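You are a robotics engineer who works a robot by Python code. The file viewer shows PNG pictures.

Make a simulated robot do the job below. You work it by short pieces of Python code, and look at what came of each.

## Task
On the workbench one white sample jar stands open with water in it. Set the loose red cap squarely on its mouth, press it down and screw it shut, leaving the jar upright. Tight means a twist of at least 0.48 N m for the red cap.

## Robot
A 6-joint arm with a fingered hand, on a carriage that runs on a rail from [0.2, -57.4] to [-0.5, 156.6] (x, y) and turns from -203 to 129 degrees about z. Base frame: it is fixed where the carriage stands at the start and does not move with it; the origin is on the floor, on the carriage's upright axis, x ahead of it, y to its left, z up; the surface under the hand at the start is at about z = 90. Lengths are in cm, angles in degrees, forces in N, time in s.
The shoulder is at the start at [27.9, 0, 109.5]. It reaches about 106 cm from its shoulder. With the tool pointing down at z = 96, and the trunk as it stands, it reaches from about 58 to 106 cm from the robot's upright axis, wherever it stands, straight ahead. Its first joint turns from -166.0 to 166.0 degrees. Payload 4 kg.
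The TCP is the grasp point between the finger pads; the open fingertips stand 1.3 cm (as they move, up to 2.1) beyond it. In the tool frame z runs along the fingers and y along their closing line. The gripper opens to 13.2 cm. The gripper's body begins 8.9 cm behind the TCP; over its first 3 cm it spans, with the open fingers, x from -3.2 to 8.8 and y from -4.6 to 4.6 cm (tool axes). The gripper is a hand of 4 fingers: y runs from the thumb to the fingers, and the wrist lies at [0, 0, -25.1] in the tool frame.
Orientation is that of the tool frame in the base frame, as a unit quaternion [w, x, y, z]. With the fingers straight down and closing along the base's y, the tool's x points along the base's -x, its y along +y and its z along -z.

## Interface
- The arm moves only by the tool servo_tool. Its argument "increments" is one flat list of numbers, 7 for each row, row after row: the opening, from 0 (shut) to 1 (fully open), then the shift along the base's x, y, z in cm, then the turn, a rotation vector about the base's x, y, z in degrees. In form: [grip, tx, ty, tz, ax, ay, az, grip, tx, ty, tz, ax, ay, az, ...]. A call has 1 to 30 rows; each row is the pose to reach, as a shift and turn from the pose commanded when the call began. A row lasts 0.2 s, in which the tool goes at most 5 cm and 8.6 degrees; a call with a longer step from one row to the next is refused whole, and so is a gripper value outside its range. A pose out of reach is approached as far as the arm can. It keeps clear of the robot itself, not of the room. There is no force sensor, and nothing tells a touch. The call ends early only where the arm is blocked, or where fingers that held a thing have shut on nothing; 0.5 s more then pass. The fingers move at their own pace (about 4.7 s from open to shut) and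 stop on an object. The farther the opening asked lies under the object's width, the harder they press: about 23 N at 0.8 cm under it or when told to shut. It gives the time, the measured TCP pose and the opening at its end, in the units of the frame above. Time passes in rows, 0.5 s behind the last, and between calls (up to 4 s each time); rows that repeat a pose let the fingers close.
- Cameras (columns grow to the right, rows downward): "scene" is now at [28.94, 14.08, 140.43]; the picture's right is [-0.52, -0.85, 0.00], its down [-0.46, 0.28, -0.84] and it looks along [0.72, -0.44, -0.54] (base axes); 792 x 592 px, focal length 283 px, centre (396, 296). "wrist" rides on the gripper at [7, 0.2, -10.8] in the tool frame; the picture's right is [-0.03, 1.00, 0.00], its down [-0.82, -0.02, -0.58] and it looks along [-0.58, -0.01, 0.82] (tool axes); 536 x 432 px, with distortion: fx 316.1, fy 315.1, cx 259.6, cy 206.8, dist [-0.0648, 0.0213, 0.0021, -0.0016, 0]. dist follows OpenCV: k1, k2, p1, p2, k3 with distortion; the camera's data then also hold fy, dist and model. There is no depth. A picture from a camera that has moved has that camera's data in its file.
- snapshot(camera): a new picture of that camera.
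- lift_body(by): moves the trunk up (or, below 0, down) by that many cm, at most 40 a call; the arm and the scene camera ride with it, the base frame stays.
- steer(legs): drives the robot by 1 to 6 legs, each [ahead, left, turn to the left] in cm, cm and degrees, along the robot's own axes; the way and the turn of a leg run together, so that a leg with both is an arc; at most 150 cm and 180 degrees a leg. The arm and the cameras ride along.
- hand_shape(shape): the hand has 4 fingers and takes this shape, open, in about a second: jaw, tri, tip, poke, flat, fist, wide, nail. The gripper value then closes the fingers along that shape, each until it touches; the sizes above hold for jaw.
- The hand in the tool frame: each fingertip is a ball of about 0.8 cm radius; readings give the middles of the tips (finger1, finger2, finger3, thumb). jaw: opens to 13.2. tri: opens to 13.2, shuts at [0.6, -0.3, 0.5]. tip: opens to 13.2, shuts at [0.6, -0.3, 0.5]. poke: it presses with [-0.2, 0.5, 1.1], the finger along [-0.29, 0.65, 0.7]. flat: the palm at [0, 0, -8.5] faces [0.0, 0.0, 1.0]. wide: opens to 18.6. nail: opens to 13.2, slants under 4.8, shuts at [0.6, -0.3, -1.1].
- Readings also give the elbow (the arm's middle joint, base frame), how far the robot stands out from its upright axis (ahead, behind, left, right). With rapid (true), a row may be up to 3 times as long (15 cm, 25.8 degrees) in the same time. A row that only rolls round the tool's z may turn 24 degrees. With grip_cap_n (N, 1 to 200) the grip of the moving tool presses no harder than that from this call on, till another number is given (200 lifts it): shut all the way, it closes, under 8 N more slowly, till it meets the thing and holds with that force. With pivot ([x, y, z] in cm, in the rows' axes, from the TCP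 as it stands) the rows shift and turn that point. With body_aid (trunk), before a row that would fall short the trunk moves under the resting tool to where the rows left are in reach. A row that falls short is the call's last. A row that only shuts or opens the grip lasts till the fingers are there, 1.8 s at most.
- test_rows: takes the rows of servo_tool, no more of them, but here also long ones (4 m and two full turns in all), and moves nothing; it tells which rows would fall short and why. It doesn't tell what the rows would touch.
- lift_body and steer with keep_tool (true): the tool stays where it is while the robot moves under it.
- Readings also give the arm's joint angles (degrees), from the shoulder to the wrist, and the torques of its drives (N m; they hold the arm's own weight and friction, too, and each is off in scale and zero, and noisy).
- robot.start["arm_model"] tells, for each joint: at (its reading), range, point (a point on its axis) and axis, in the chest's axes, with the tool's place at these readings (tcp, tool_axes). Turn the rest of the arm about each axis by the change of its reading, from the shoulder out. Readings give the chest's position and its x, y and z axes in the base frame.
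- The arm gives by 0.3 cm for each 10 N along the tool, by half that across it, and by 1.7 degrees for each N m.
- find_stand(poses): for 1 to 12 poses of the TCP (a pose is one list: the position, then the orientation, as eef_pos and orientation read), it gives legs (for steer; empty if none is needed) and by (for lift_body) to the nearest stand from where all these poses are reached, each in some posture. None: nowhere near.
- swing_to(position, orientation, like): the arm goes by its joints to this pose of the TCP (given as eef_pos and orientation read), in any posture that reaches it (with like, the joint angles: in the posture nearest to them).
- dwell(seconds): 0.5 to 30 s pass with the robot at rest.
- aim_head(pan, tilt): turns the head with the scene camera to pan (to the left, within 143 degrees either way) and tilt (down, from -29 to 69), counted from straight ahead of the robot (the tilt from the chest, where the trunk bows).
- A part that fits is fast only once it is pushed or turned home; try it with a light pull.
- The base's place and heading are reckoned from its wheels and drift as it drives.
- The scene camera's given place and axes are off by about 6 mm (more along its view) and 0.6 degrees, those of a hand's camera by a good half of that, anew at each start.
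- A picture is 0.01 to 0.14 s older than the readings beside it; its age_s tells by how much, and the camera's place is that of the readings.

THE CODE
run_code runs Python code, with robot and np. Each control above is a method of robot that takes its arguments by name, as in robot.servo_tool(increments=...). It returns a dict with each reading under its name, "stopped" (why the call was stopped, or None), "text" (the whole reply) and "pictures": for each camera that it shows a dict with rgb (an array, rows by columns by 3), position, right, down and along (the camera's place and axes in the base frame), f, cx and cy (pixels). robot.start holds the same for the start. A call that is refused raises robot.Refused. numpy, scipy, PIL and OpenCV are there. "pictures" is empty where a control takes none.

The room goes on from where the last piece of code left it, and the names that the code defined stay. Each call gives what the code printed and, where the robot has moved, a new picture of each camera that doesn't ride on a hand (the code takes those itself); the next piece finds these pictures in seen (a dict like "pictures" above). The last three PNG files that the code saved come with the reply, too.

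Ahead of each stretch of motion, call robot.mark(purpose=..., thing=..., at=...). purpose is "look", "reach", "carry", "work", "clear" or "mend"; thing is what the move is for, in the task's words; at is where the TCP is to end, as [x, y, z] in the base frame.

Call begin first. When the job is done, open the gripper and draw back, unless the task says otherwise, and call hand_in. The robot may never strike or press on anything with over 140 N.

Request:
begin()

```text
The code runs in /workdir/runs/start0.
t: 0.0
eef_pos: [48.88, 22.37, 123.25]
orientation: [0.0, 0.0, 1.0, 0.0]
width: 13.17
shape: jaw
fingertips: [[1.81, 7.45, 0.5], [-1.77, 7.46, 0.57], [-1.78, -7.42, 0.49], [1.73, -7.43, 0.51]]
joint angles: [-46.8, -14.8, 0.0, 115.6, 0.0, 79.2, -43.2]
joint torques: [1.58, -7.15, 0.81, -7.12, -0.11, 0.02, -0.05]
elbow: [23.05, -4.96, 151.57]
trunk travel left (down, up): [-41.1, 21.7]
robot x, y, heading: [0.04, 0.27, -0.0]
stands out: [54.4, 30.0, 179.6, 80.5]
chest position: [28.0, -0.01, 109.6]
chest axes: [[1.0, 0.0, 0.0], [0.0, 1.0, 0.0], [0.0, 0.0, 1.0]]
head pan, tilt: [-31.5, 32.9]
at 0 s; pictures: scene
```

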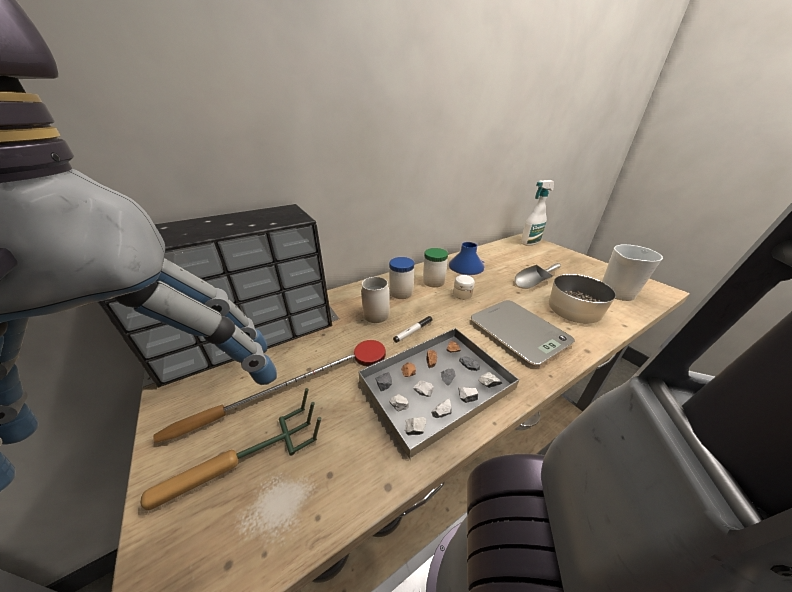

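```python
import json
from PIL import Image
for k,v in robot.start.items():
    if k not in('pictures','text'): print(k,v)
sc=robot.snapshot(camera='scene')['pictures']['scene']
wr=robot.snapshot(camera='wrist')['pictures']['wrist']
for p in (sc,wr): print({k:v for k,v in p.items() if k!='rgb'})
def crop(p,box,s,name):
    im=Image.fromarray(p['rgb']).crop(box)
    im=im.resize((im.width*s,im.height*s),Image.BICUBIC); im.save(name)
crop(sc,(320,230,500,390),6,'a.png')
Image.fromarray(wr['rgb']).save('w.png')
```

```text
stopped None
t 0.0
eef_pos [48.88, 22.37, 123.25]
orientation [0.0, 0.0, 1.0, 0.0]
width 13.17
shape jaw
fingertips [[1.81, 7.45, 0.5], [-1.77, 7.46, 0.57], [-1.78, -7.42, 0.49], [1.73, -7.43, 0.51]]
joint angles [-46.8, -14.8, 0.0, 115.6, 0.0, 79.2, -43.2]
joint torques [1.58, -7.15, 0.81, -7.12, -0.11, 0.02, -0.05]
elbow [23.05, -4.96, 151.57]
trunk travel left (down, up) [-41.1, 21.7]
robot x, y, heading [0.04, 0.27, -0.0]
stands out [54.4, 30.0, 179.6, 80.5]
chest position [28.0, -0.01, 109.6]
chest axes [[1.0, 0.0, 0.0], [0.0, 1.0, 0.0], [0.0, 0.0, 1.0]]
head pan, tilt [-31.5, 32.9]
arm_model {'at': [-46.84, -14.78, 0.0, 115.62, 0.0, 79.16, -43.16], 'range': [[-164.0, 164.0], [-84.0, 118.0], [0.0, 0.0], [2.0, 147.0], [-164.0, 164.0], [-115.0, 115.0], [-172.0, 172.0]], 'point': [[0.0, 0.0, -16.25], [0.0, 0.0, 0.0], [-2.22, -2.37, 12.3], [-4.75, -5.07, 42.02], [3.85, 4.1, 43.69], [21.03, 22.42, 38.88], [21.03, 22.42, 31.88]], 'axis': [[0.0, 0.0, -1.0], [-0.7294, 0.6841, 0.0], [0.0, 0.0, 0.0], [-0.7294, 0.6841, 0.0], [0.6719, 0.7164, -0.188], [-0.7294, 0.6841, -0.0001], [0.0001, 0.0, -1.0]], 'slides': [False, False, False, False, False, False, False], 'tcp': [21.03, 22.42, 13.75], 'tool_axes': [[-1.0, 0.0001, -0.0001], [0.0001, 1.0, 0.0], [0.0001, 0.0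, -1.0]]}
{'position': array([ 28.94,  14.08, 140.43]), 'right': array([-0.5225, -0.8527,  0.    ]), 'down': array([-0.4631,  0.2838, -0.8396]), 'along': array([ 0.7159, -0.4387, -0.5432]), 'f': 283.0, 'cx': 396.0, 'cy': 296.0, 'age_s': 0.022}
{'position': array([ 41.94,  22.61, 134.02]), 'right': array([0.0241, 0.9997, 0.0011]), 'down': array([ 0.8166, -0.0203,  0.5769]), 'along': array([ 0.5767, -0.013 , -0.8169]), 'f': 316.1, 'cx': 259.6, 'cy': 206.8, 'fy': 315.1, 'dist': array([-0.0648,  0.0213,  0.0021, -0.0016,  0.    ]), 'model': 'radial', 'age_s': 0.044}
at 0 s; pictures: a.png, w.png
```

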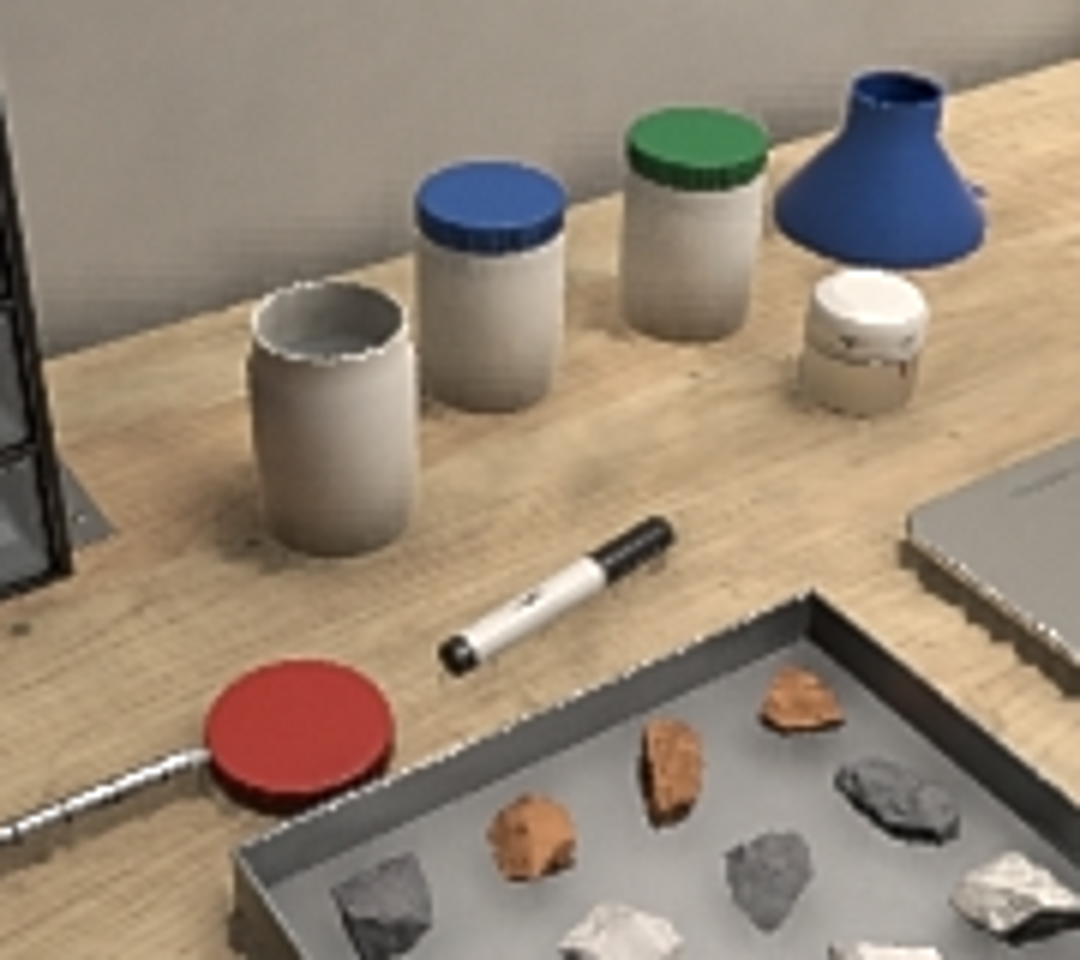

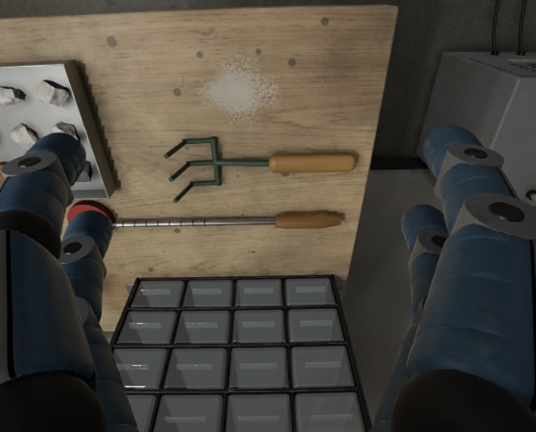

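```python
import cv2
def ray(p,u,v):
    if 'dist' in p:
        K=np.array([[p['f'],0,p['cx']],[0,p['fy'],p['cy']],[0,0,1]])
        x,y=cv2.undistortPoints(np.array([[[u,v]]],float),K,np.array(p['dist']))[0,0]
    else: x,y=(u-p['cx'])/p['f'],(v-p['cy'])/p['f']
    d=np.array(p['along'])+x*np.array(p['right'])+y*np.array(p['down'])
    return np.array(p['position']),d/np.linalg.norm(d)
def onz(p,u,v,z):
    o,d=ray(p,u,v); return o+d*(z-o[2])/d[2]
def proj(p,P):
    P=np.atleast_2d(P)-np.array(p['position'])
    c=np.stack([P@p['right'],P@p['down'],P@p['along']],1)
    if 'dist' in p:
        K=np.array([[p['f'],0,p['cx']],[0,p['fy'],p['cy']],[0,0,1]])
        return cv2.projectPoints(c,np.zeros(3),np.zeros(3),K,np.array(p['dist']))[0][:,0]
    return c[:,:2]/c[:,2:]*p['f']+[p['cx'],p['cy']]
def tri(obs):
    A=np.zeros((3,3));b=np.zeros(3);R=[ray(*o) for o in obs]
    for o,d in R:
        M=np.eye(3)-np.outer(d,d);A+=M;b+=M@o
    X=np.linalg.solve(A,b)
    return X,[np.linalg.norm(np.cross(X-o,d)) for o,d in R]
np.set_printoptions(precision=2,suppress=True)
crop(sc,(130,330,400,550),4,'a.png')
crop(wr,(40,20,400,320),3,'w.png')
for n,(u,v) in dict(cap=(370,351),jarfoot=(376,322),tray=(359,373),tray2=(455,329)).items(): print(n,onz(sc,u,v,90),onz(sc,u,v,92))
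```

```text
cap [77.05 -7.71 90.  ] [75.14 -6.85 92.  ]
jarfoot [ 86.68 -14.57  90.  ] [ 84.39 -13.43  92.  ]
tray [71.96 -2.26 90.  ] [70.25 -1.61 92.  ]
tray2 [ 72.44 -31.81  90.  ] [ 70.71 -29.99  92.  ]
at 0 s; pictures: a.png, w.png
```

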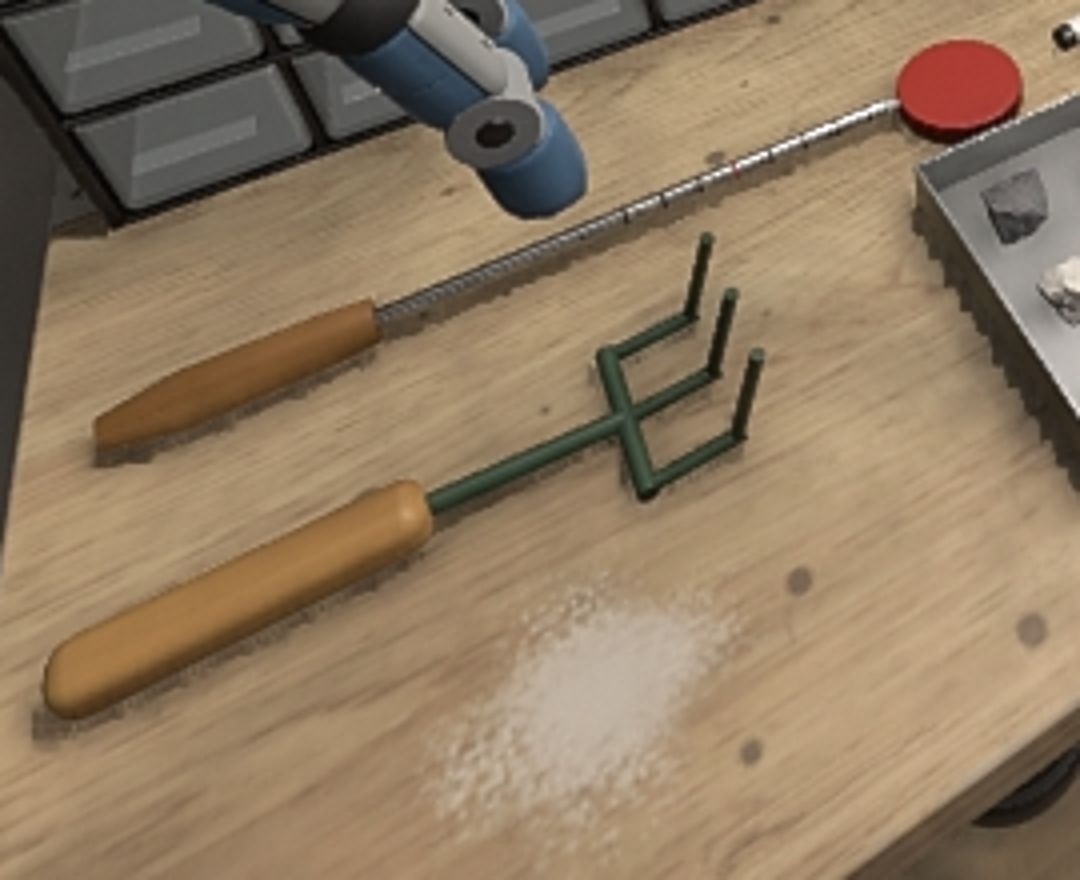

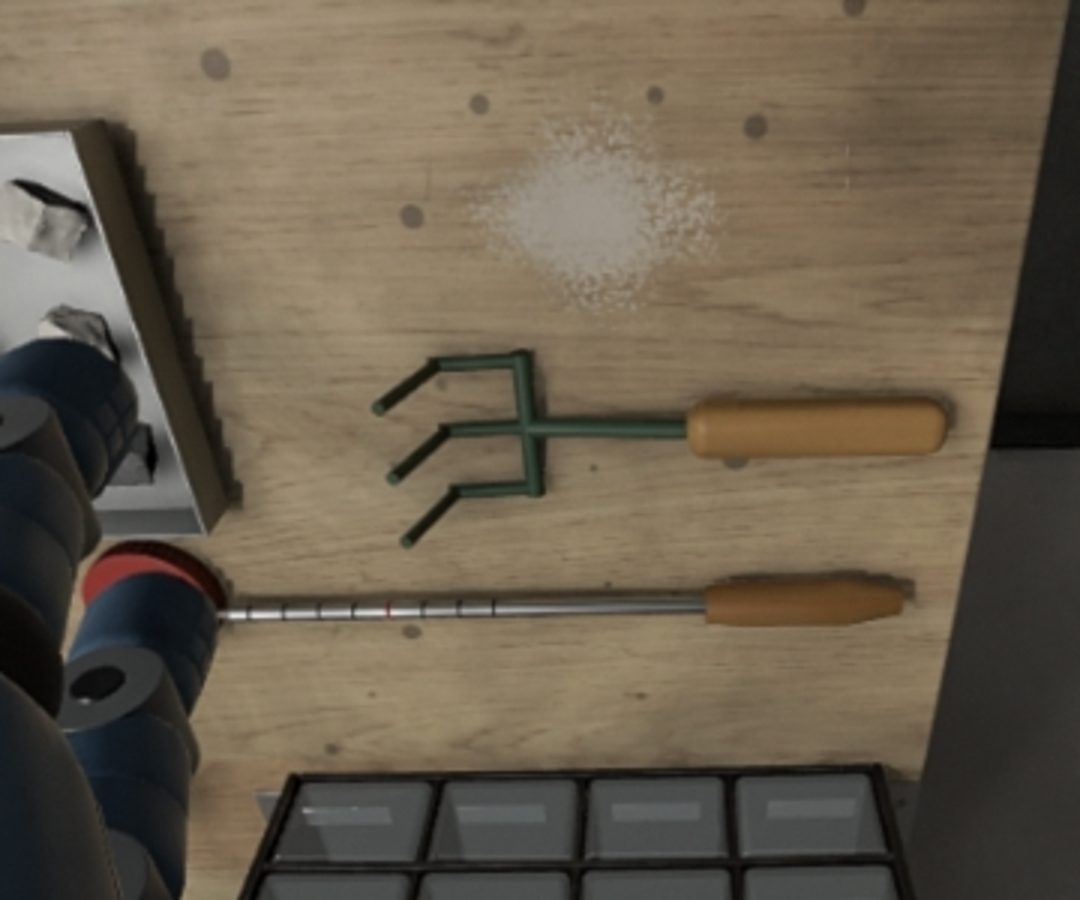

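```python
S=lambda u,v:(sc,130+(u+.5)/4-.5,330+(v+.5)/4-.5)
W=lambda u,v:(wr,40+(u+.5)/3-.5,20+(v+.5)/3-.5)
for a,b in [((799,580),(412,216)),((751,751),(479,103)),((1031,629),(215,64)),((545,410),(594,467)),((715,157),(411,632)),((735,167),(388,610)),((707,238),(407,542)),((757,355),(378,408)),((918,166),(207,533))]:
    print(tri([S(*a),W(*b)]))
Z=lambda u,v:(sc,320+(u+.5)/6-.5,230+(v+.5)/6-.5)
for z in (91,91.5,92):
    print('cap',z,[onz(*Z(*q),z) for q in [(205,738),(394,722),(300,658),(298,797)]])
print('jar foot',[onz(*Z(*q),90) for q in [(262,515),(410,510),(337,557)]])
for z in (99,100,101):
    print('mouth',z,[onz(*Z(*q),z) for q in [(252,325),(407,315),(328,280),(330,361)]])
print('blue',onz(*Z(490,410),90),'cab',onz(*Z(70,575),90),'marker',onz(*Z(450,660),90.7),onz(*Z(670,527),90.7))
```

```text
(array([52.71, 11.72, 93.32]), [np.float64(0.29566528672530906), np.float64(0.29566528672530923)])
(array([48.34, 15.1 , 93.28]), [np.float64(0.2941715809603503), np.float64(0.2941715809603414)])
(array([46.51,  4.93, 93.35]), [np.float64(0.3089502769488446), np.float64(0.30895027694885574)])
(array([64.98, 18.7 , 93.58]), [np.float64(0.2679874280202398), np.float64(0.26798742802024156)])
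(array([74.92,  8.04, 94.01]), [np.float64(0.3056266561381763), np.float64(0.30562665613816203)])
(array([72.32,  7.57, 95.38]), [np.float64(0.3292903719055673), np.float64(0.3292903719055919)])
(array([65.94, 10.4 , 98.48]), [np.float64(0.28484361172666556), np.float64(0.2848436117266874)])
(array([59.14, 10.38, 98.49]), [np.float64(0.25586240984772446), np.float64(0.255862409847714)])
(array([66.96, -0.34, 95.87]), [np.float64(0.36854926384871667), np.float64(0.368549263848724)])
cap 91 [array([77.69, -3.62, 91.  ]), array([ 74.46, -10.68,  91.  ]), array([80.02, -9.16, 91.  ]), array([72.78, -5.38, 91.  ])]
cap 91.5 [array([77.2 , -3.44, 91.5 ]), array([ 74.  , -10.43,  91.5 ]), array([79.5 , -8.93, 91.5 ]), array([72.34, -5.19, 91.5 ])]
cap 92 [array([76.71, -3.26, 92.  ]), array([ 73.54, -10.18,  92.  ]), array([78.98, -8.69, 92.  ]), array([71.9 , -4.99, 92.  ])]
jar foot [array([ 91.44, -12.83,  90.  ]), array([ 87.97, -19.27,  90.  ]), array([ 86.55, -14.41,  90.  ])]
mouth 99 [array([ 94.29, -14.31,  99.  ]), array([ 91.22, -21.15,  99.  ]), array([ 96.34, -19.52,  99.  ]), array([ 89.4 , -15.96,  99.  ])]
mouth 100 [array([ 92.71, -13.62, 100.  ]), array([ 89.72, -20.3 , 100.  ]), array([ 94.71, -18.71, 100.  ]), array([ 87.94, -15.24, 100.  ])]
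mouth 101 [array([ 91.13, -12.94, 101.  ]), array([ 88.21, -19.45, 101.  ]), array([ 93.09, -17.89, 101.  ]), array([ 86.48, -14.51, 101.  ])]
blue [ 93.54 -27.5   90.  ] cab [91.92 -3.05 90.  ] marker [ 76.8  -14.81  90.7 ] [ 79.41 -28.82  90.7 ]
at 0 s; pictures: none, as the robot has not moved
```

```python
from scipy.spatial.transform import Rotation as Rot
cmd=dict(p=np.array(robot.start['eef_pos'],float),yaw=0.0,g=1.0)
log=[]
def show(r):
    print({k:r[k] for k in ('stopped','t','eef_pos','orientation','width','fingertips','joint angles','joint torques','chest position') if k in r})
def send(path,**kw):
    # path: list of (g,p,yaw) absolute
    rows=[]
    for g,p,y in path:
        rows+= [float(g),*map(float,np.array(p)-cmd['p']),0,0,float(y-cmd['yaw'])]
    r=robot.servo_tool(increments=rows,**kw)
    g,p,y=path[-1]; cmd.update(p=np.array(p,float),yaw=float(y),g=float(g))
    log.append((dict(cmd),{k:v for k,v in r.items() if k!='pictures'})); show(r); return r
def line(p,yaw=None,g=None,n=10):
    yaw=cmd['yaw'] if yaw is None else yaw; g=cmd['g'] if g is None else g
    out=[]
    for i in range(1,n+1):
        s=i/n; s=s*s*(3-2*s)
        out.append((cmd['g']+(g-cmd['g'])*i/n,cmd['p']+(np.array(p)-cmd['p'])*s,cmd['yaw']+(yaw-cmd['yaw'])*s))
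    return out
views=[(wr,sc,{k:v for k,v in robot.start.items() if k!='pictures'})]
def snap():
    a=robot.snapshot(camera='wrist'); b=robot.snapshot(camera='scene')
    views.append((a['pictures']['wrist'],b['pictures']['scene'],log[-1][1]))
    return views[-1][:2]
robot.mark(purpose='reach',thing='red cap',at=[72.5,-5.3,94.5])
r=send(line([68.5,-3,113],n=13))
w1,s1=snap()
crop(w1,(0,0,536,432),2,'w.png')
```

```text
{'stopped': None, 't': 3.1, 'eef_pos': [68.56, -2.9, 113.13], 'orientation': [0.0, 0.0, 1.0, 0.0], 'width': 13.17, 'fingertips': [[1.81, 7.45, 0.5], [-1.77, 7.46, 0.57], [-1.78, -7.42, 0.49], [1.73, -7.43, 0.51]], 'joint angles': [4.1, 1.9, 0.0, 115.1, 0.0, 63.0, -94.2], 'joint torques': [0.86, -18.28, 0.55, -6.36, -0.26, -0.04, 0.03], 'chest position': [27.99, -0.01, 109.6]}
at 3 s; pictures: scene, w.png
```

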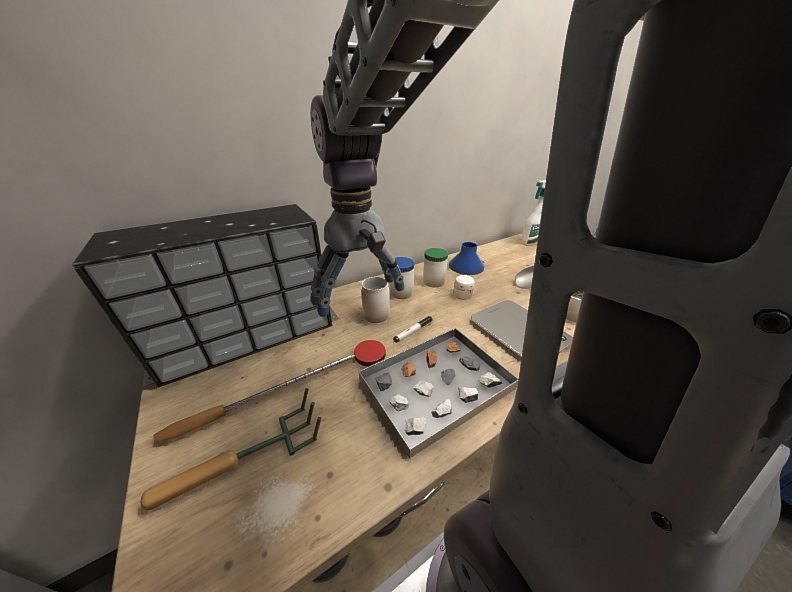

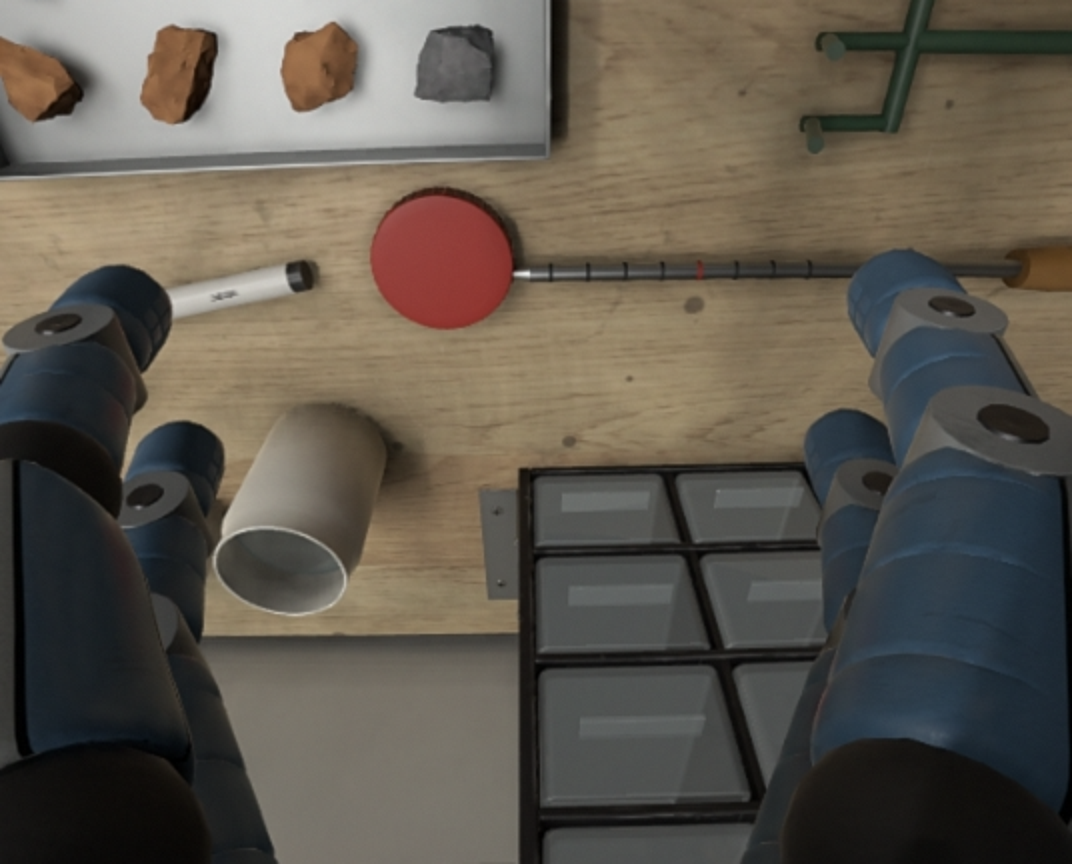

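```python
W1=lambda u,v:(w1,(u+.5)/2-.5,(v+.5)/2-.5)
pts={'knotA':((545,410),(594,467),(950,104)),'knotB':((715,157),(411,632),(694,305)),'knotC':((773,19),(331,749),(569,441)),'red':((735,167),(388,610),(700,270)),'tine':((707,238),(407,542),(814,142)),'tine2':((731,293),(393,479),(836,50)),'tray':((918,166),(207,533),(548,157)),'knotD':(None,(372,694),(629,378)),'cabfoot':(None,(289,773),(520,468))}
for k,(a,b,c) in pts.items():
    X,e=tri([W(*b),W1(*c)]); print(k,'ww',X,np.round(e[0],2),end=' ')
    if a: X2,e=tri([S(*a),W1(*c)]); print('sw',X2,np.round(e[0],2),'scene resid',proj(sc,X)[0]-S(*a)[1:],end='')
    print()
crop(w1,(90,80,290,320),5,'w.png')
crop(s1,(290,190,450,380),6,'a.png')
```

```text
knotA ww [66.7  18.61 90.23] 0.06 sw [66.87 18.52 91.  ] 0.36 scene resid [2.5  4.23]
knotB ww [77.5   7.   90.47] 0.03 sw [77.54  7.19 91.25] 0.5 scene resid [3.46 3.08]
knotC ww [87.27 -0.08 90.52] 0.01 sw [87.3   0.29 91.22] 0.59 scene resid [3.75 2.61]
red ww [74.62  6.56 92.07] 0.08 sw [74.68  6.73 92.92] 0.44 scene resid [3.28 3.31]
tine ww [67.42  9.69 95.8 ] 0.03 sw [67.53  9.75 96.57] 0.46 scene resid [3.4  3.87]
tine2 ww [63.85  9.72 95.91] 0.03 sw [64.04  9.76 96.62] 0.37 scene resid [3.17 3.79]
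tray ww [68.41 -1.59 93.17] 0.07 sw [68.34 -1.31 94.53] 0.34 scene resid [3.07 3.79]
knotD ww [82.51  3.59 90.39] 0.0 
cabfoot ww [89.39 -3.4  90.67] 0.02
at 3 s; pictures: w.png, a.png
```

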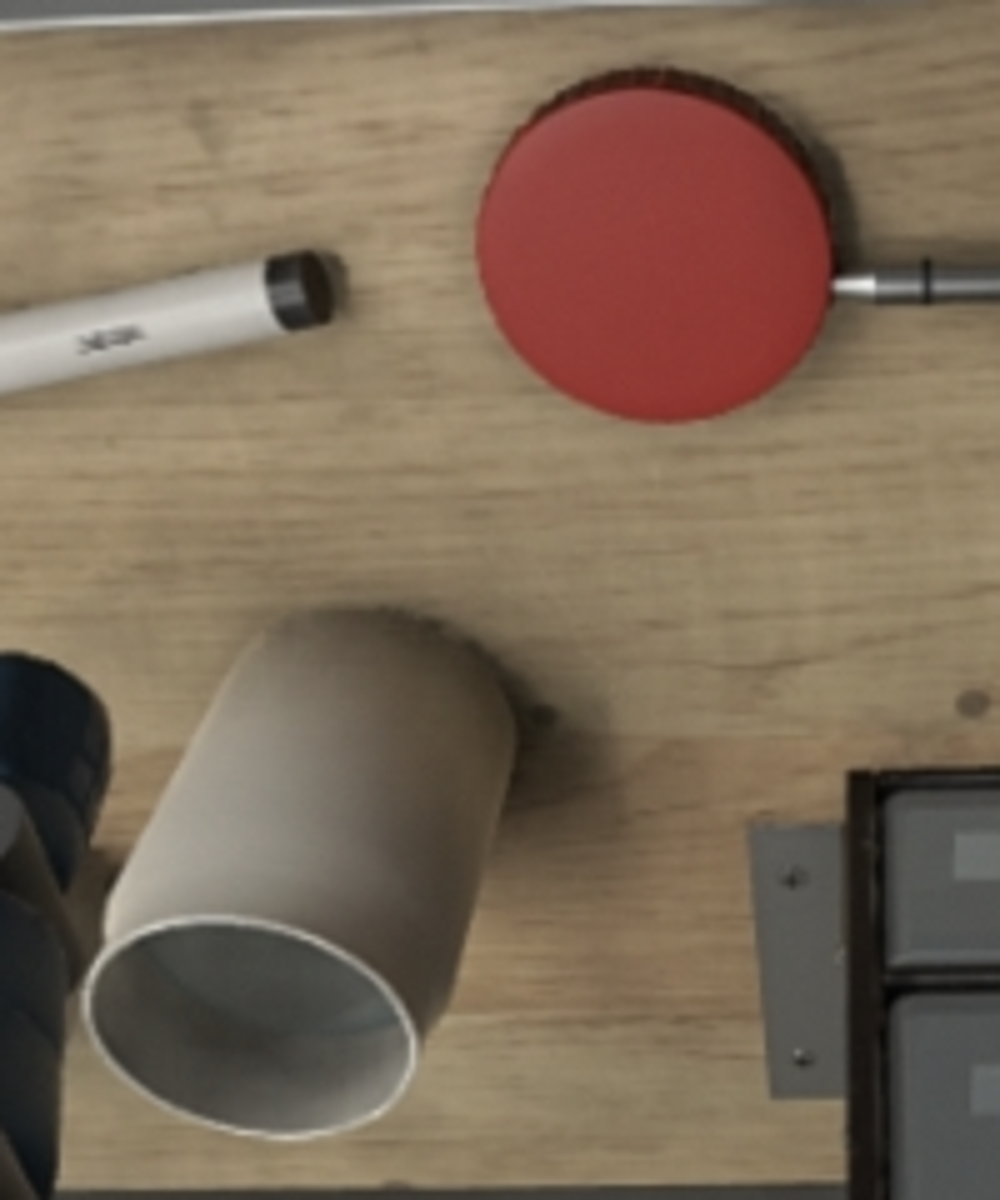

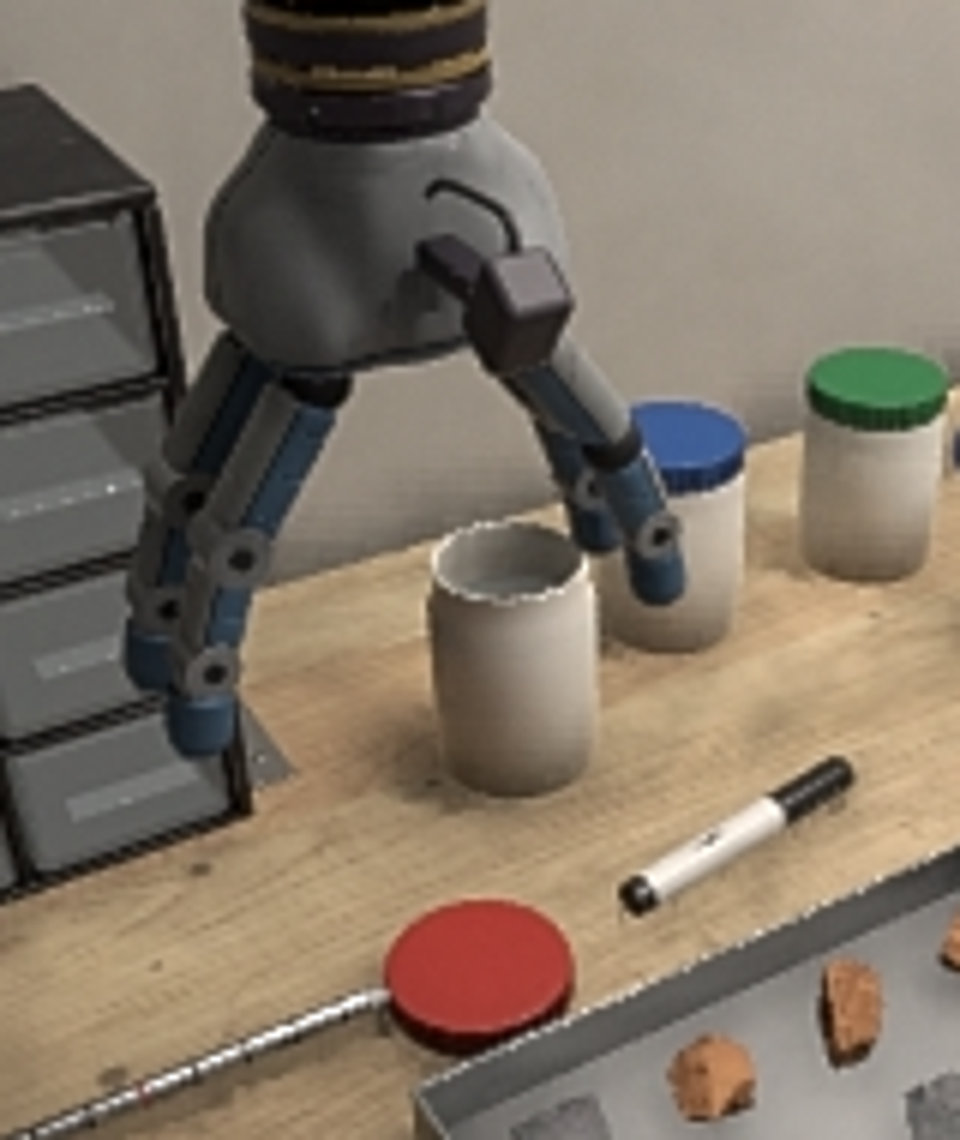

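```python
from scipy.optimize import least_squares
from scipy.ndimage import map_coordinates, gaussian_filter
def corr(p,e):
    q=dict(p); M=np.stack([p['right'],p['down'],p['along']],1)
    q['position']=np.array(p['position'])+M@e[:3]
    M2=M@Rot.from_rotvec(np.radians(e[3:6])).as_matrix()
    q['right'],q['down'],q['along']=M2.T
    return q
def ortho(p,z,x0,x1,y0,y1,res=0.1):
    xs=np.arange(x0,x1,res);ys=np.arange(y0,y1,res)
    X,Y=np.meshgrid(xs,ys,indexing='ij')
    uv=proj(p,np.stack([X.ravel(),Y.ravel(),np.full(X.size,z)],1)).reshape(*X.shape,2).astype(np.float32)
    return cv2.remap(p['rgb'],uv[...,0],uv[...,1],cv2.INTER_CUBIC)
def circ(c,r,a): return np.stack([c[0]+r*np.cos(a),c[1]+r*np.sin(a),np.full(len(a),c[2])],1)
def fitc(P):
    A=np.c_[2*P[:,:2],np.ones(len(P))]; s=np.linalg.lstsq(A,(P[:,:2]**2).sum(1),rcond=None)[0]
    r=np.sqrt(s[2]+s[0]**2+s[1]**2); return s[:2],r,np.std(np.linalg.norm(P[:,:2]-s[:2],axis=1))
def edges(p,c,r,img,mode,angs,w=4):
    a=np.radians(angs); U=proj(p,circ(c,r,a)); T=proj(p,circ(c,r,a+.01))-U; O=proj(p,circ(c,r+.1,a))-U
    out=[]
    for u,t,o in zip(U,T,O):
        n=np.array([t[1],-t[0]]); n/=np.linalg.norm(n); n*=np.sign(n@o)
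        s=np.arange(-w,w,.1); v=map_coordinates(img,[u[1]+s*n[1],u[0]+s*n[0]],order=3)
        f={'ridge':v,'fall':-np.gradient(v),'rise':np.gradient(v)}[mode]
        out.append(u+s[np.argmax(f)]*n)
    return np.array(out)
red=lambda p:gaussian_filter(p['rgb'][...,0].astype(float)-p['rgb'][...,1],.6)
gray=lambda p:gaussian_filter(p['rgb'].astype(float).mean(2),.5)
C=lambda u,v:(w1,90+(u+.5)/5-.5,80+(v+.5)/5-.5)
c,r_,_=fitc(np.array([onz(*C(*q),91.8) for q in [(476,245),(650,87),(832,265),(665,422)]])); print(c,r_)
A=np.arange(0,360,10.)
capE1=edges(w1,[*c,91.8],r_,red(w1),'fall',A)
print(fitc(np.array([onz(w1,*q,91.8) for q in capE1])))
c,r_,_=fitc(np.array([onz(*C(*q),101) for q in [(87,1000),(215,918),(416,1055),(290,1137)]])); print(c,r_)
jarE1=edges(w1,[*c,101],r_,gray(w1),'ridge',A,3)
print(fitc(np.array([onz(w1,*q,101) for q in jarE1])))
c,r_,_=fitc(np.array([onz(*Z(*q),91.8) for q in [(205,738),(394,722),(300,658),(298,797)]]))
capEs=edges(sc,[*c,91.8],r_,red(sc),'fall',A,2); print(fitc(np.array([onz(sc,*q,91.8) for q in capEs])))
c,r_,_=fitc(np.array([onz(*Z(*q),101) for q in [(254,325),(405,315),(328,282),(330,359)]]))
jarEs=edges(sc,[*c,101],r_,gray(sc),'ridge',A,1.2); print(fitc(np.array([onz(sc,*q,101) for q in jarEs])))
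print('foot',[onz(*C(*q),90.3) for q in [(250,645),(300,615),(370,607),(440,627),(490,665),(515,720)]])
o=[ortho(p,90.3,56,96,-32,30,.1) for p in (wr,w1,s1)]
Image.fromarray(np.vstack(o)).save('o.png')
```

```text
[74.25 -7.19] 3.789977252661743
(array([74.23, -7.2 ]), np.float64(3.792575234799841), np.float64(0.011691360485893603))
[ 87.9  -16.38] 3.553399453064628
(array([ 87.88, -16.45]), np.float64(3.5448385639251607), np.float64(0.028865036228436076))
(array([75.68, -6.93]), np.float64(3.8042422927052275), np.float64(0.03908033127358554))
(array([ 89.77, -16.4 ]), np.float64(3.6289676549791516), np.float64(0.14714519388763855))
foot [array([ 85.02, -19.05,  90.3 ]), array([ 84.11, -17.51,  90.3 ]), array([ 83.91, -15.63,  90.3 ]), array([ 84.59, -13.92,  90.3 ]), array([ 85.84, -12.81,  90.3 ]), array([ 87.7 , -12.42,  90.3 ])]
at 3 s; pictures: o.png
```

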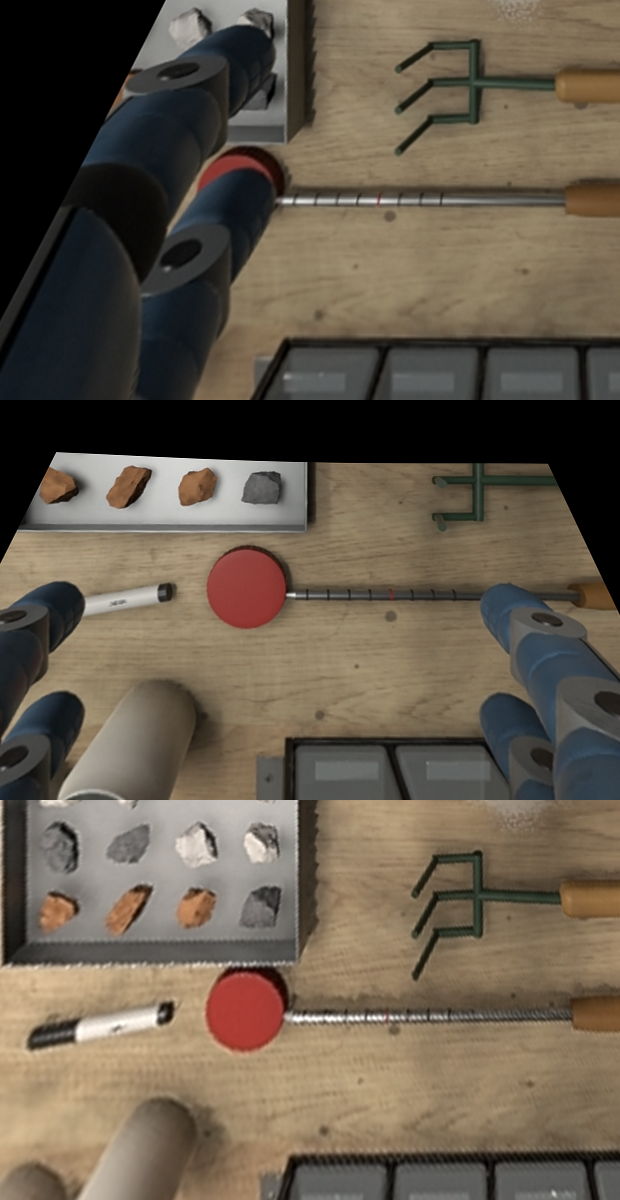

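```python
robot.mark(purpose='reach',thing='red cap',at=[74.3,-7.2,91.7])
r=send(line([74.3,-7.25,96.5],yaw=-3,g=0.66,n=10))
w2,s2=snap()
a=robot.snapshot(camera='wrist'); print({k:v for k,v in a.items() if k!='pictures'})
crop(w2,(0,0,536,432),2,'w.png')
crop(s2,(300,230,460,400),6,'a.png')
```

```text
{'stopped': None, 't': 5.6, 'eef_pos': [74.28, -7.22, 96.55], 'orientation': [0.0, 0.027, 1.0, -0.001], 'width': 8.19, 'fingertips': [[1.83, 4.6, 0.6], [-1.78, 4.61, 0.59], [-1.79, -4.6, 0.51], [1.82, -4.79, 0.62]], 'joint angles': [8.8, 21.7, 0.0, 117.6, -0.1, 40.8, -95.7], 'joint torques': [1.33, -28.3, 0.58, -4.91, -0.18, -0.07, -0.05], 'chest position': [28.0, -0.01, 109.6]}
{'stopped': None, 'text': 'taken', 'taken': ''}
at 6 s; pictures: scene, w.png, a.png
```

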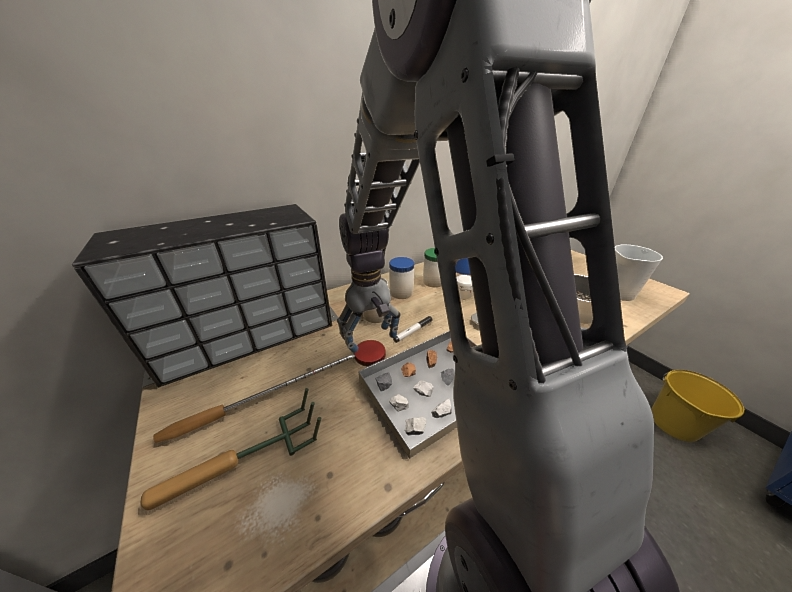

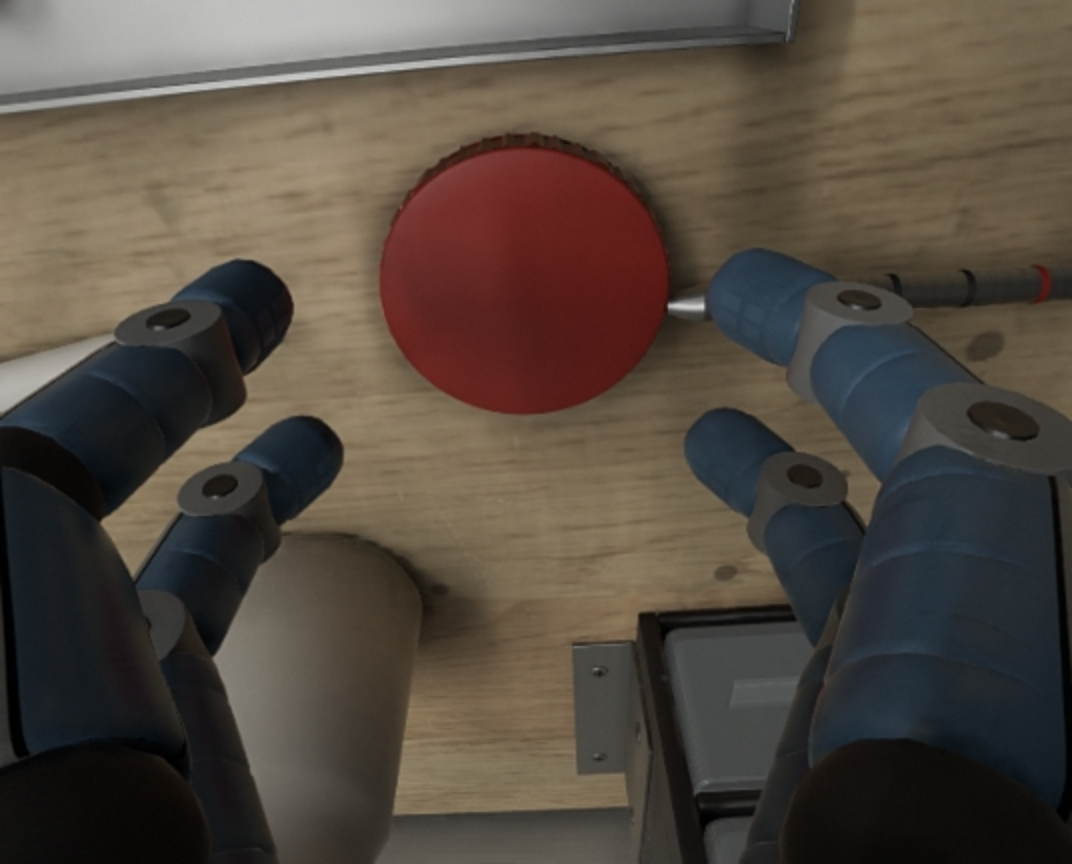

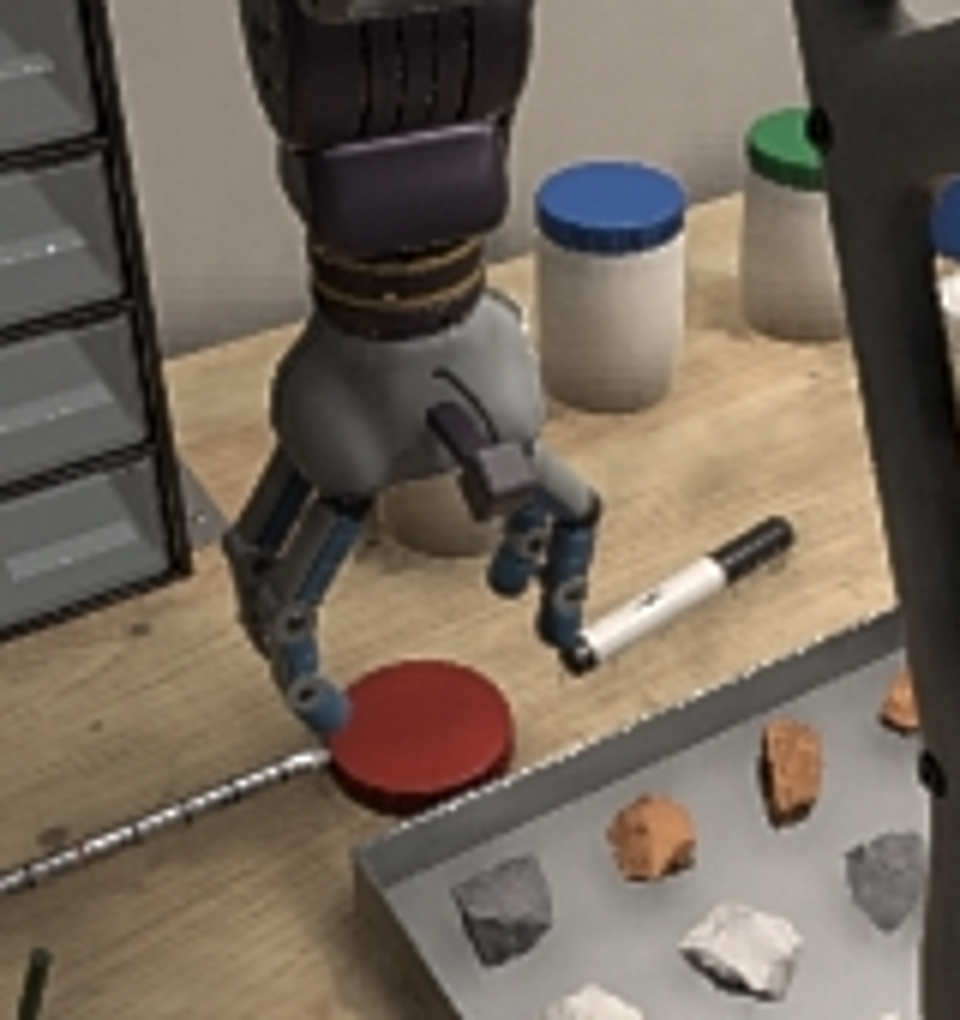

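```python
W2=lambda u,v:(w2,(u+.5)/2-.5,(v+.5)/2-.5)
def blob(o,R=3):
    p,u,v=o; g=gaussian_filter(p['rgb'].astype(float).mean(2),.6)
    for _ in range(4):
        s=np.arange(-R,R+.01,.25); X,Y=np.meshgrid(s,s); m=X**2+Y**2<=R*R
        I=map_coordinates(g,[v+Y,u+X],order=1); bg=np.percentile(I[m],75); w=np.clip(bg-I-.35*(bg-I[m].min()),0,None)*m
        u+=(w*X).sum()/w.sum(); v+=(w*Y).sum()/w.sum()
    return (p,u,v)
P={'knotA':[blob(S(545,410)),blob(W(594,467)),blob(W1(950,104),4)],
'knotB':[blob(W(411,632),4),blob(W1(694,305),8),blob(W2(985,346),13)],
'knotC':[blob(S(773,19),4),blob(W(331,749),4),blob(W1(569,441),6),blob(W2(726,572),9)],
'knotD':[blob(W(372,694)),blob(W1(629,378),4)],
'knotE':[blob(S(799,580),5),blob(W(412,216),7)],'knotF':[blob(S(751,751),5),blob(W(479,103),6)],'knotG':[blob(S(1031,629),6),blob(W(215,64),8)],
'knotH':[C(543,715),W2(438,591)],
'scr1':[blob(C(793,878),3),blob(W2(599,671),4)],'scr2':[blob(C(803,1058),3),blob(W2(600,758),4)],
'red':[S(735,167),W(388,610),W1(700,270),W2(1046,284)],
'tray':[S(918,166),W(207,533),W1(548,157),W2(793,41)],
'tine':[S(707,238),W(407,542),W1(814,142)],'tine2':[S(731,293),W(393,479),W1(836,50)],
'cab':[W(289,773),W1(520,468),W2(638,613)]}
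c,r_,_=fitc(np.array([onz(*W2(*q),91.8) for q in [(380,280),(525,149),(668,285),(522,414)]]))
capE2=edges(w2,[*c,91.8],r_,red(w2),'fall',A); print(fitc(np.array([onz(w2,*q,91.8) for q in capE2])))
CI={'cap':[(w1,capE1),(w2,capE2),(sc,capEs)],'jar':[(w1,jarE1),(sc,jarEs)]}
C0={'cap':[74.2,-7.2,91.8,3.8],'jar':[87.9,-16.4,101,3.55]}
def bundle(P,CI,extra=None):
    names=list(P); cn=list(CI)
    cams={id(o[0]):o[0] for v in list(P.values())+list(CI.values()) for o in v}; wid=[k for k,p in cams.items() if 'dist' in p]
    x0=np.r_[np.zeros(12),90.3,np.concatenate([tri(P[n])[0] for n in names]),np.concatenate([C0[n] for n in cn]),np.zeros(6*len(wid))]
    def f(x):
        ew,es,zt=x[:6],x[6:12],x[12]; X=x[13:13+3*len(names)].reshape(-1,3); k=13+3*len(names); CC=x[k:k+4*len(cn)].reshape(-1,4); N=x[k+4*len(cn):].reshape(-1,6)
        cc={i:corr(p,ew+N[wid.index(i)] if i in wid else es) for i,p in cams.items()}
        R=[ew/[.2,.2,.3,.25,.25,.25],es/[.4,.4,.7,.45,.45,.45],(N/[.04,.04,.04,.07,.07,.07]).ravel()]
        for n,Xi in zip(names,X):
            for p,u,v in P[n]: R.append((proj(cc[id(p)],Xi)[0]-[u,v])/(.3 if n.startswith('knot') and n!='knotH' else .7))
            if n.startswith('knot'): R.append([(Xi[2]-zt)/.01])
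        for n,c in zip(cn,CC):
            for p,E in CI[n]:
                q=cc[id(p)]; xy=norm(p,E); d=q['along']+xy[:,:1]*q['right']+xy[:,1:]*q['down']; Q=q['position']+d*((c[2]-q['position'][2])/d[:,2:])
                dist=np.linalg.norm(c[:3]-q['position'])
                R.append((np.linalg.norm(Q[:,:2]-c[:2],axis=1)-c[3])*p['f']/dist/1.2)
        if extra: R.append(extra(x))
        return np.concatenate(R)
    s=least_squares(f,x0,loss='soft_l1',f_scale=2); x=s.x; sd=np.sqrt(np.diag(np.linalg.inv(s.jac.T@s.jac)))
    print('cost',s.cost,len(s.fun),'\new',x[:6],sd[:6],'\nes',x[6:12],'\nzt',x[12],sd[12])
    k=13+3*len(names)
    for i,n in enumerate(cn): print(n,x[k+4*i:k+4*i+4],sd[k+4*i:k+4*i+4])
    print({n:x[13+3*i:16+3*i] for i,n in enumerate(names)})
    return x
def norm(p,E):
    E=np.array(E,float)
    if 'dist' in p:
        K=np.array([[p['f'],0,p['cx']],[0,p['fy'],p['cy']],[0,0,1]]); return cv2.undistortPoints(E[:,None],K,np.array(p['dist']))[:,0]
    return (E-[p['cx'],p['cy']])/p['f']
x=bundle(P,CI)
def toolR(rd):
    q=rd['orientation']; return Rot.from_quat([*q[1:],q[0]]).as_matrix()
from PIL import ImageDraw
def overlay(p,rd,e,name,circs=(),s=2):
    im=Image.fromarray(p['rgb']); im=im.resize((im.width*s,im.height*s),Image.BICUBIC); d=ImageDraw.Draw(im); q=corr(p,e)
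    for t in rd['fingertips']:
        T=np.array(rd['eef_pos'])+toolR(rd)@t; v=T-q['position']; v/=np.linalg.norm(v); a=np.cross(v,[0,1,0.1]); a/=np.linalg.norm(a); b=np.cross(v,a)
        an=np.radians(np.arange(0,361,10)); U=proj(q,T+.8*(np.outer(np.cos(an),a)+np.outer(np.sin(an),b)))
        d.line([tuple((u+.5)*s-.5) for u in U],fill=(255,255,0))
    for c in circs:
        U=proj(q,circ(c[:3],c[3],np.radians(np.arange(0,361,5.)))); d.line([tuple((u+.5)*s-.5) for u in U],fill=(0,255,0))
    im.save(name)
overlay(w2,log[-1][1],x[:6],'w.png')
```

```text
(array([74.24, -7.21]), np.float64(3.8093005657152825), np.float64(0.011145896836023916))
cost 13.350804641114088 300 
ew [ 0.03  0.02  0.09 -0.01  0.16 -0.05] [0.19 0.19 0.28 0.13 0.11 0.16] 
es [ 0.22  0.02 -0.54 -0.56  0.49  0.02] 
zt 90.21480059451122 0.2694041821239513
cap [74.32 -7.11 91.73  3.8 ] [0.24 0.2  0.28 0.03]
jar [ 87.64 -16.17 101.24   3.5 ] [0.53 0.31 0.46 0.06]
{'knotA': array([66.77, 18.7 , 90.21]), 'knotB': array([77.67,  7.14, 90.22]), 'knotC': array([87.61,  0.1 , 90.21]), 'knotD': array([82.71,  3.76, 90.21]), 'knotE': array([53.42, 11.29, 90.21]), 'knotF': array([48.77, 14.93, 90.21]), 'knotG': array([46.82,  4.02, 90.21]), 'knotH': array([ 87.76, -11.59,  90.21]), 'scr1': array([93.57, -5.05, 90.67]), 'scr2': array([101.55,  -5.03,  90.68]), 'red': array([74.72,  6.72, 92.04]), 'tray': array([68.57, -1.43, 93.16]), 'tine': array([67.49,  9.82, 95.72]), 'tine2': array([63.93,  9.85, 95.82]), 'cab': array([89.88, -3.35, 90.23])}
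at 6 s; pictures: w.png
```

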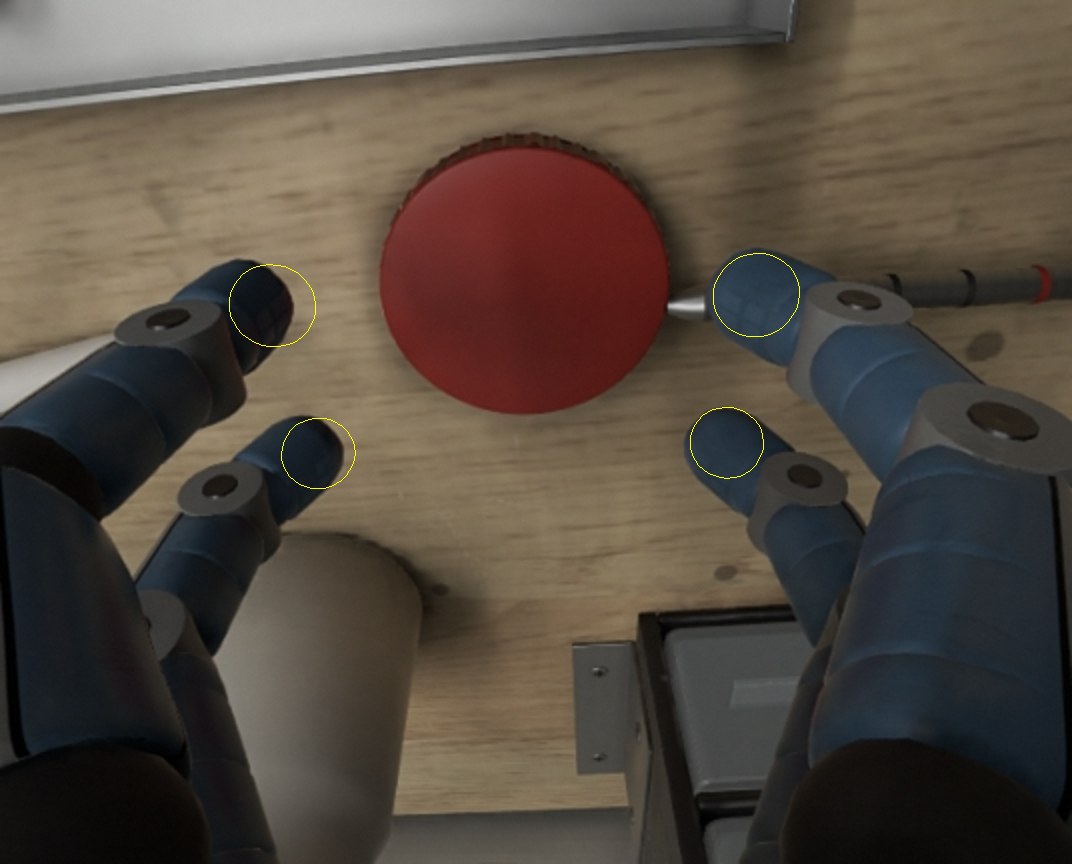

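```python
overlay(w1,log[0][1],x[:6],'w.png')
w2b=robot.snapshot(camera='wrist')['pictures']['wrist']
print({k:v for k,v in w2b.items() if k!='rgb'},{k:v for k,v in w2.items() if k!='rgb'})
overlay(w2b,log[1][1],x[:6],'a.png')
```

```text
{'position': array([ 67.21,  -6.73, 107.21]), 'right': array([ 0.08,  1.  , -0.  ]), 'down': array([ 0.81, -0.06,  0.58]), 'along': array([ 0.57, -0.05, -0.82]), 'f': 316.1, 'cx': 259.6, 'cy': 206.8, 'fy': 315.1, 'dist': array([-0.06,  0.02,  0.  , -0.  ,  0.  ]), 'model': 'radial', 'age_s': 0.029} {'position': array([ 67.21,  -6.73, 107.21]), 'right': array([ 0.08,  1.  , -0.  ]), 'down': array([ 0.81, -0.06,  0.58]), 'along': array([ 0.57, -0.05, -0.82]), 'f': 316.1, 'cx': 259.6, 'cy': 206.8, 'fy': 315.1, 'dist': array([-0.06,  0.02,  0.  , -0.  ,  0.  ]), 'model': 'radial', 'age_s': 0.029}
at 6 s; pictures: w.png, a.png
```

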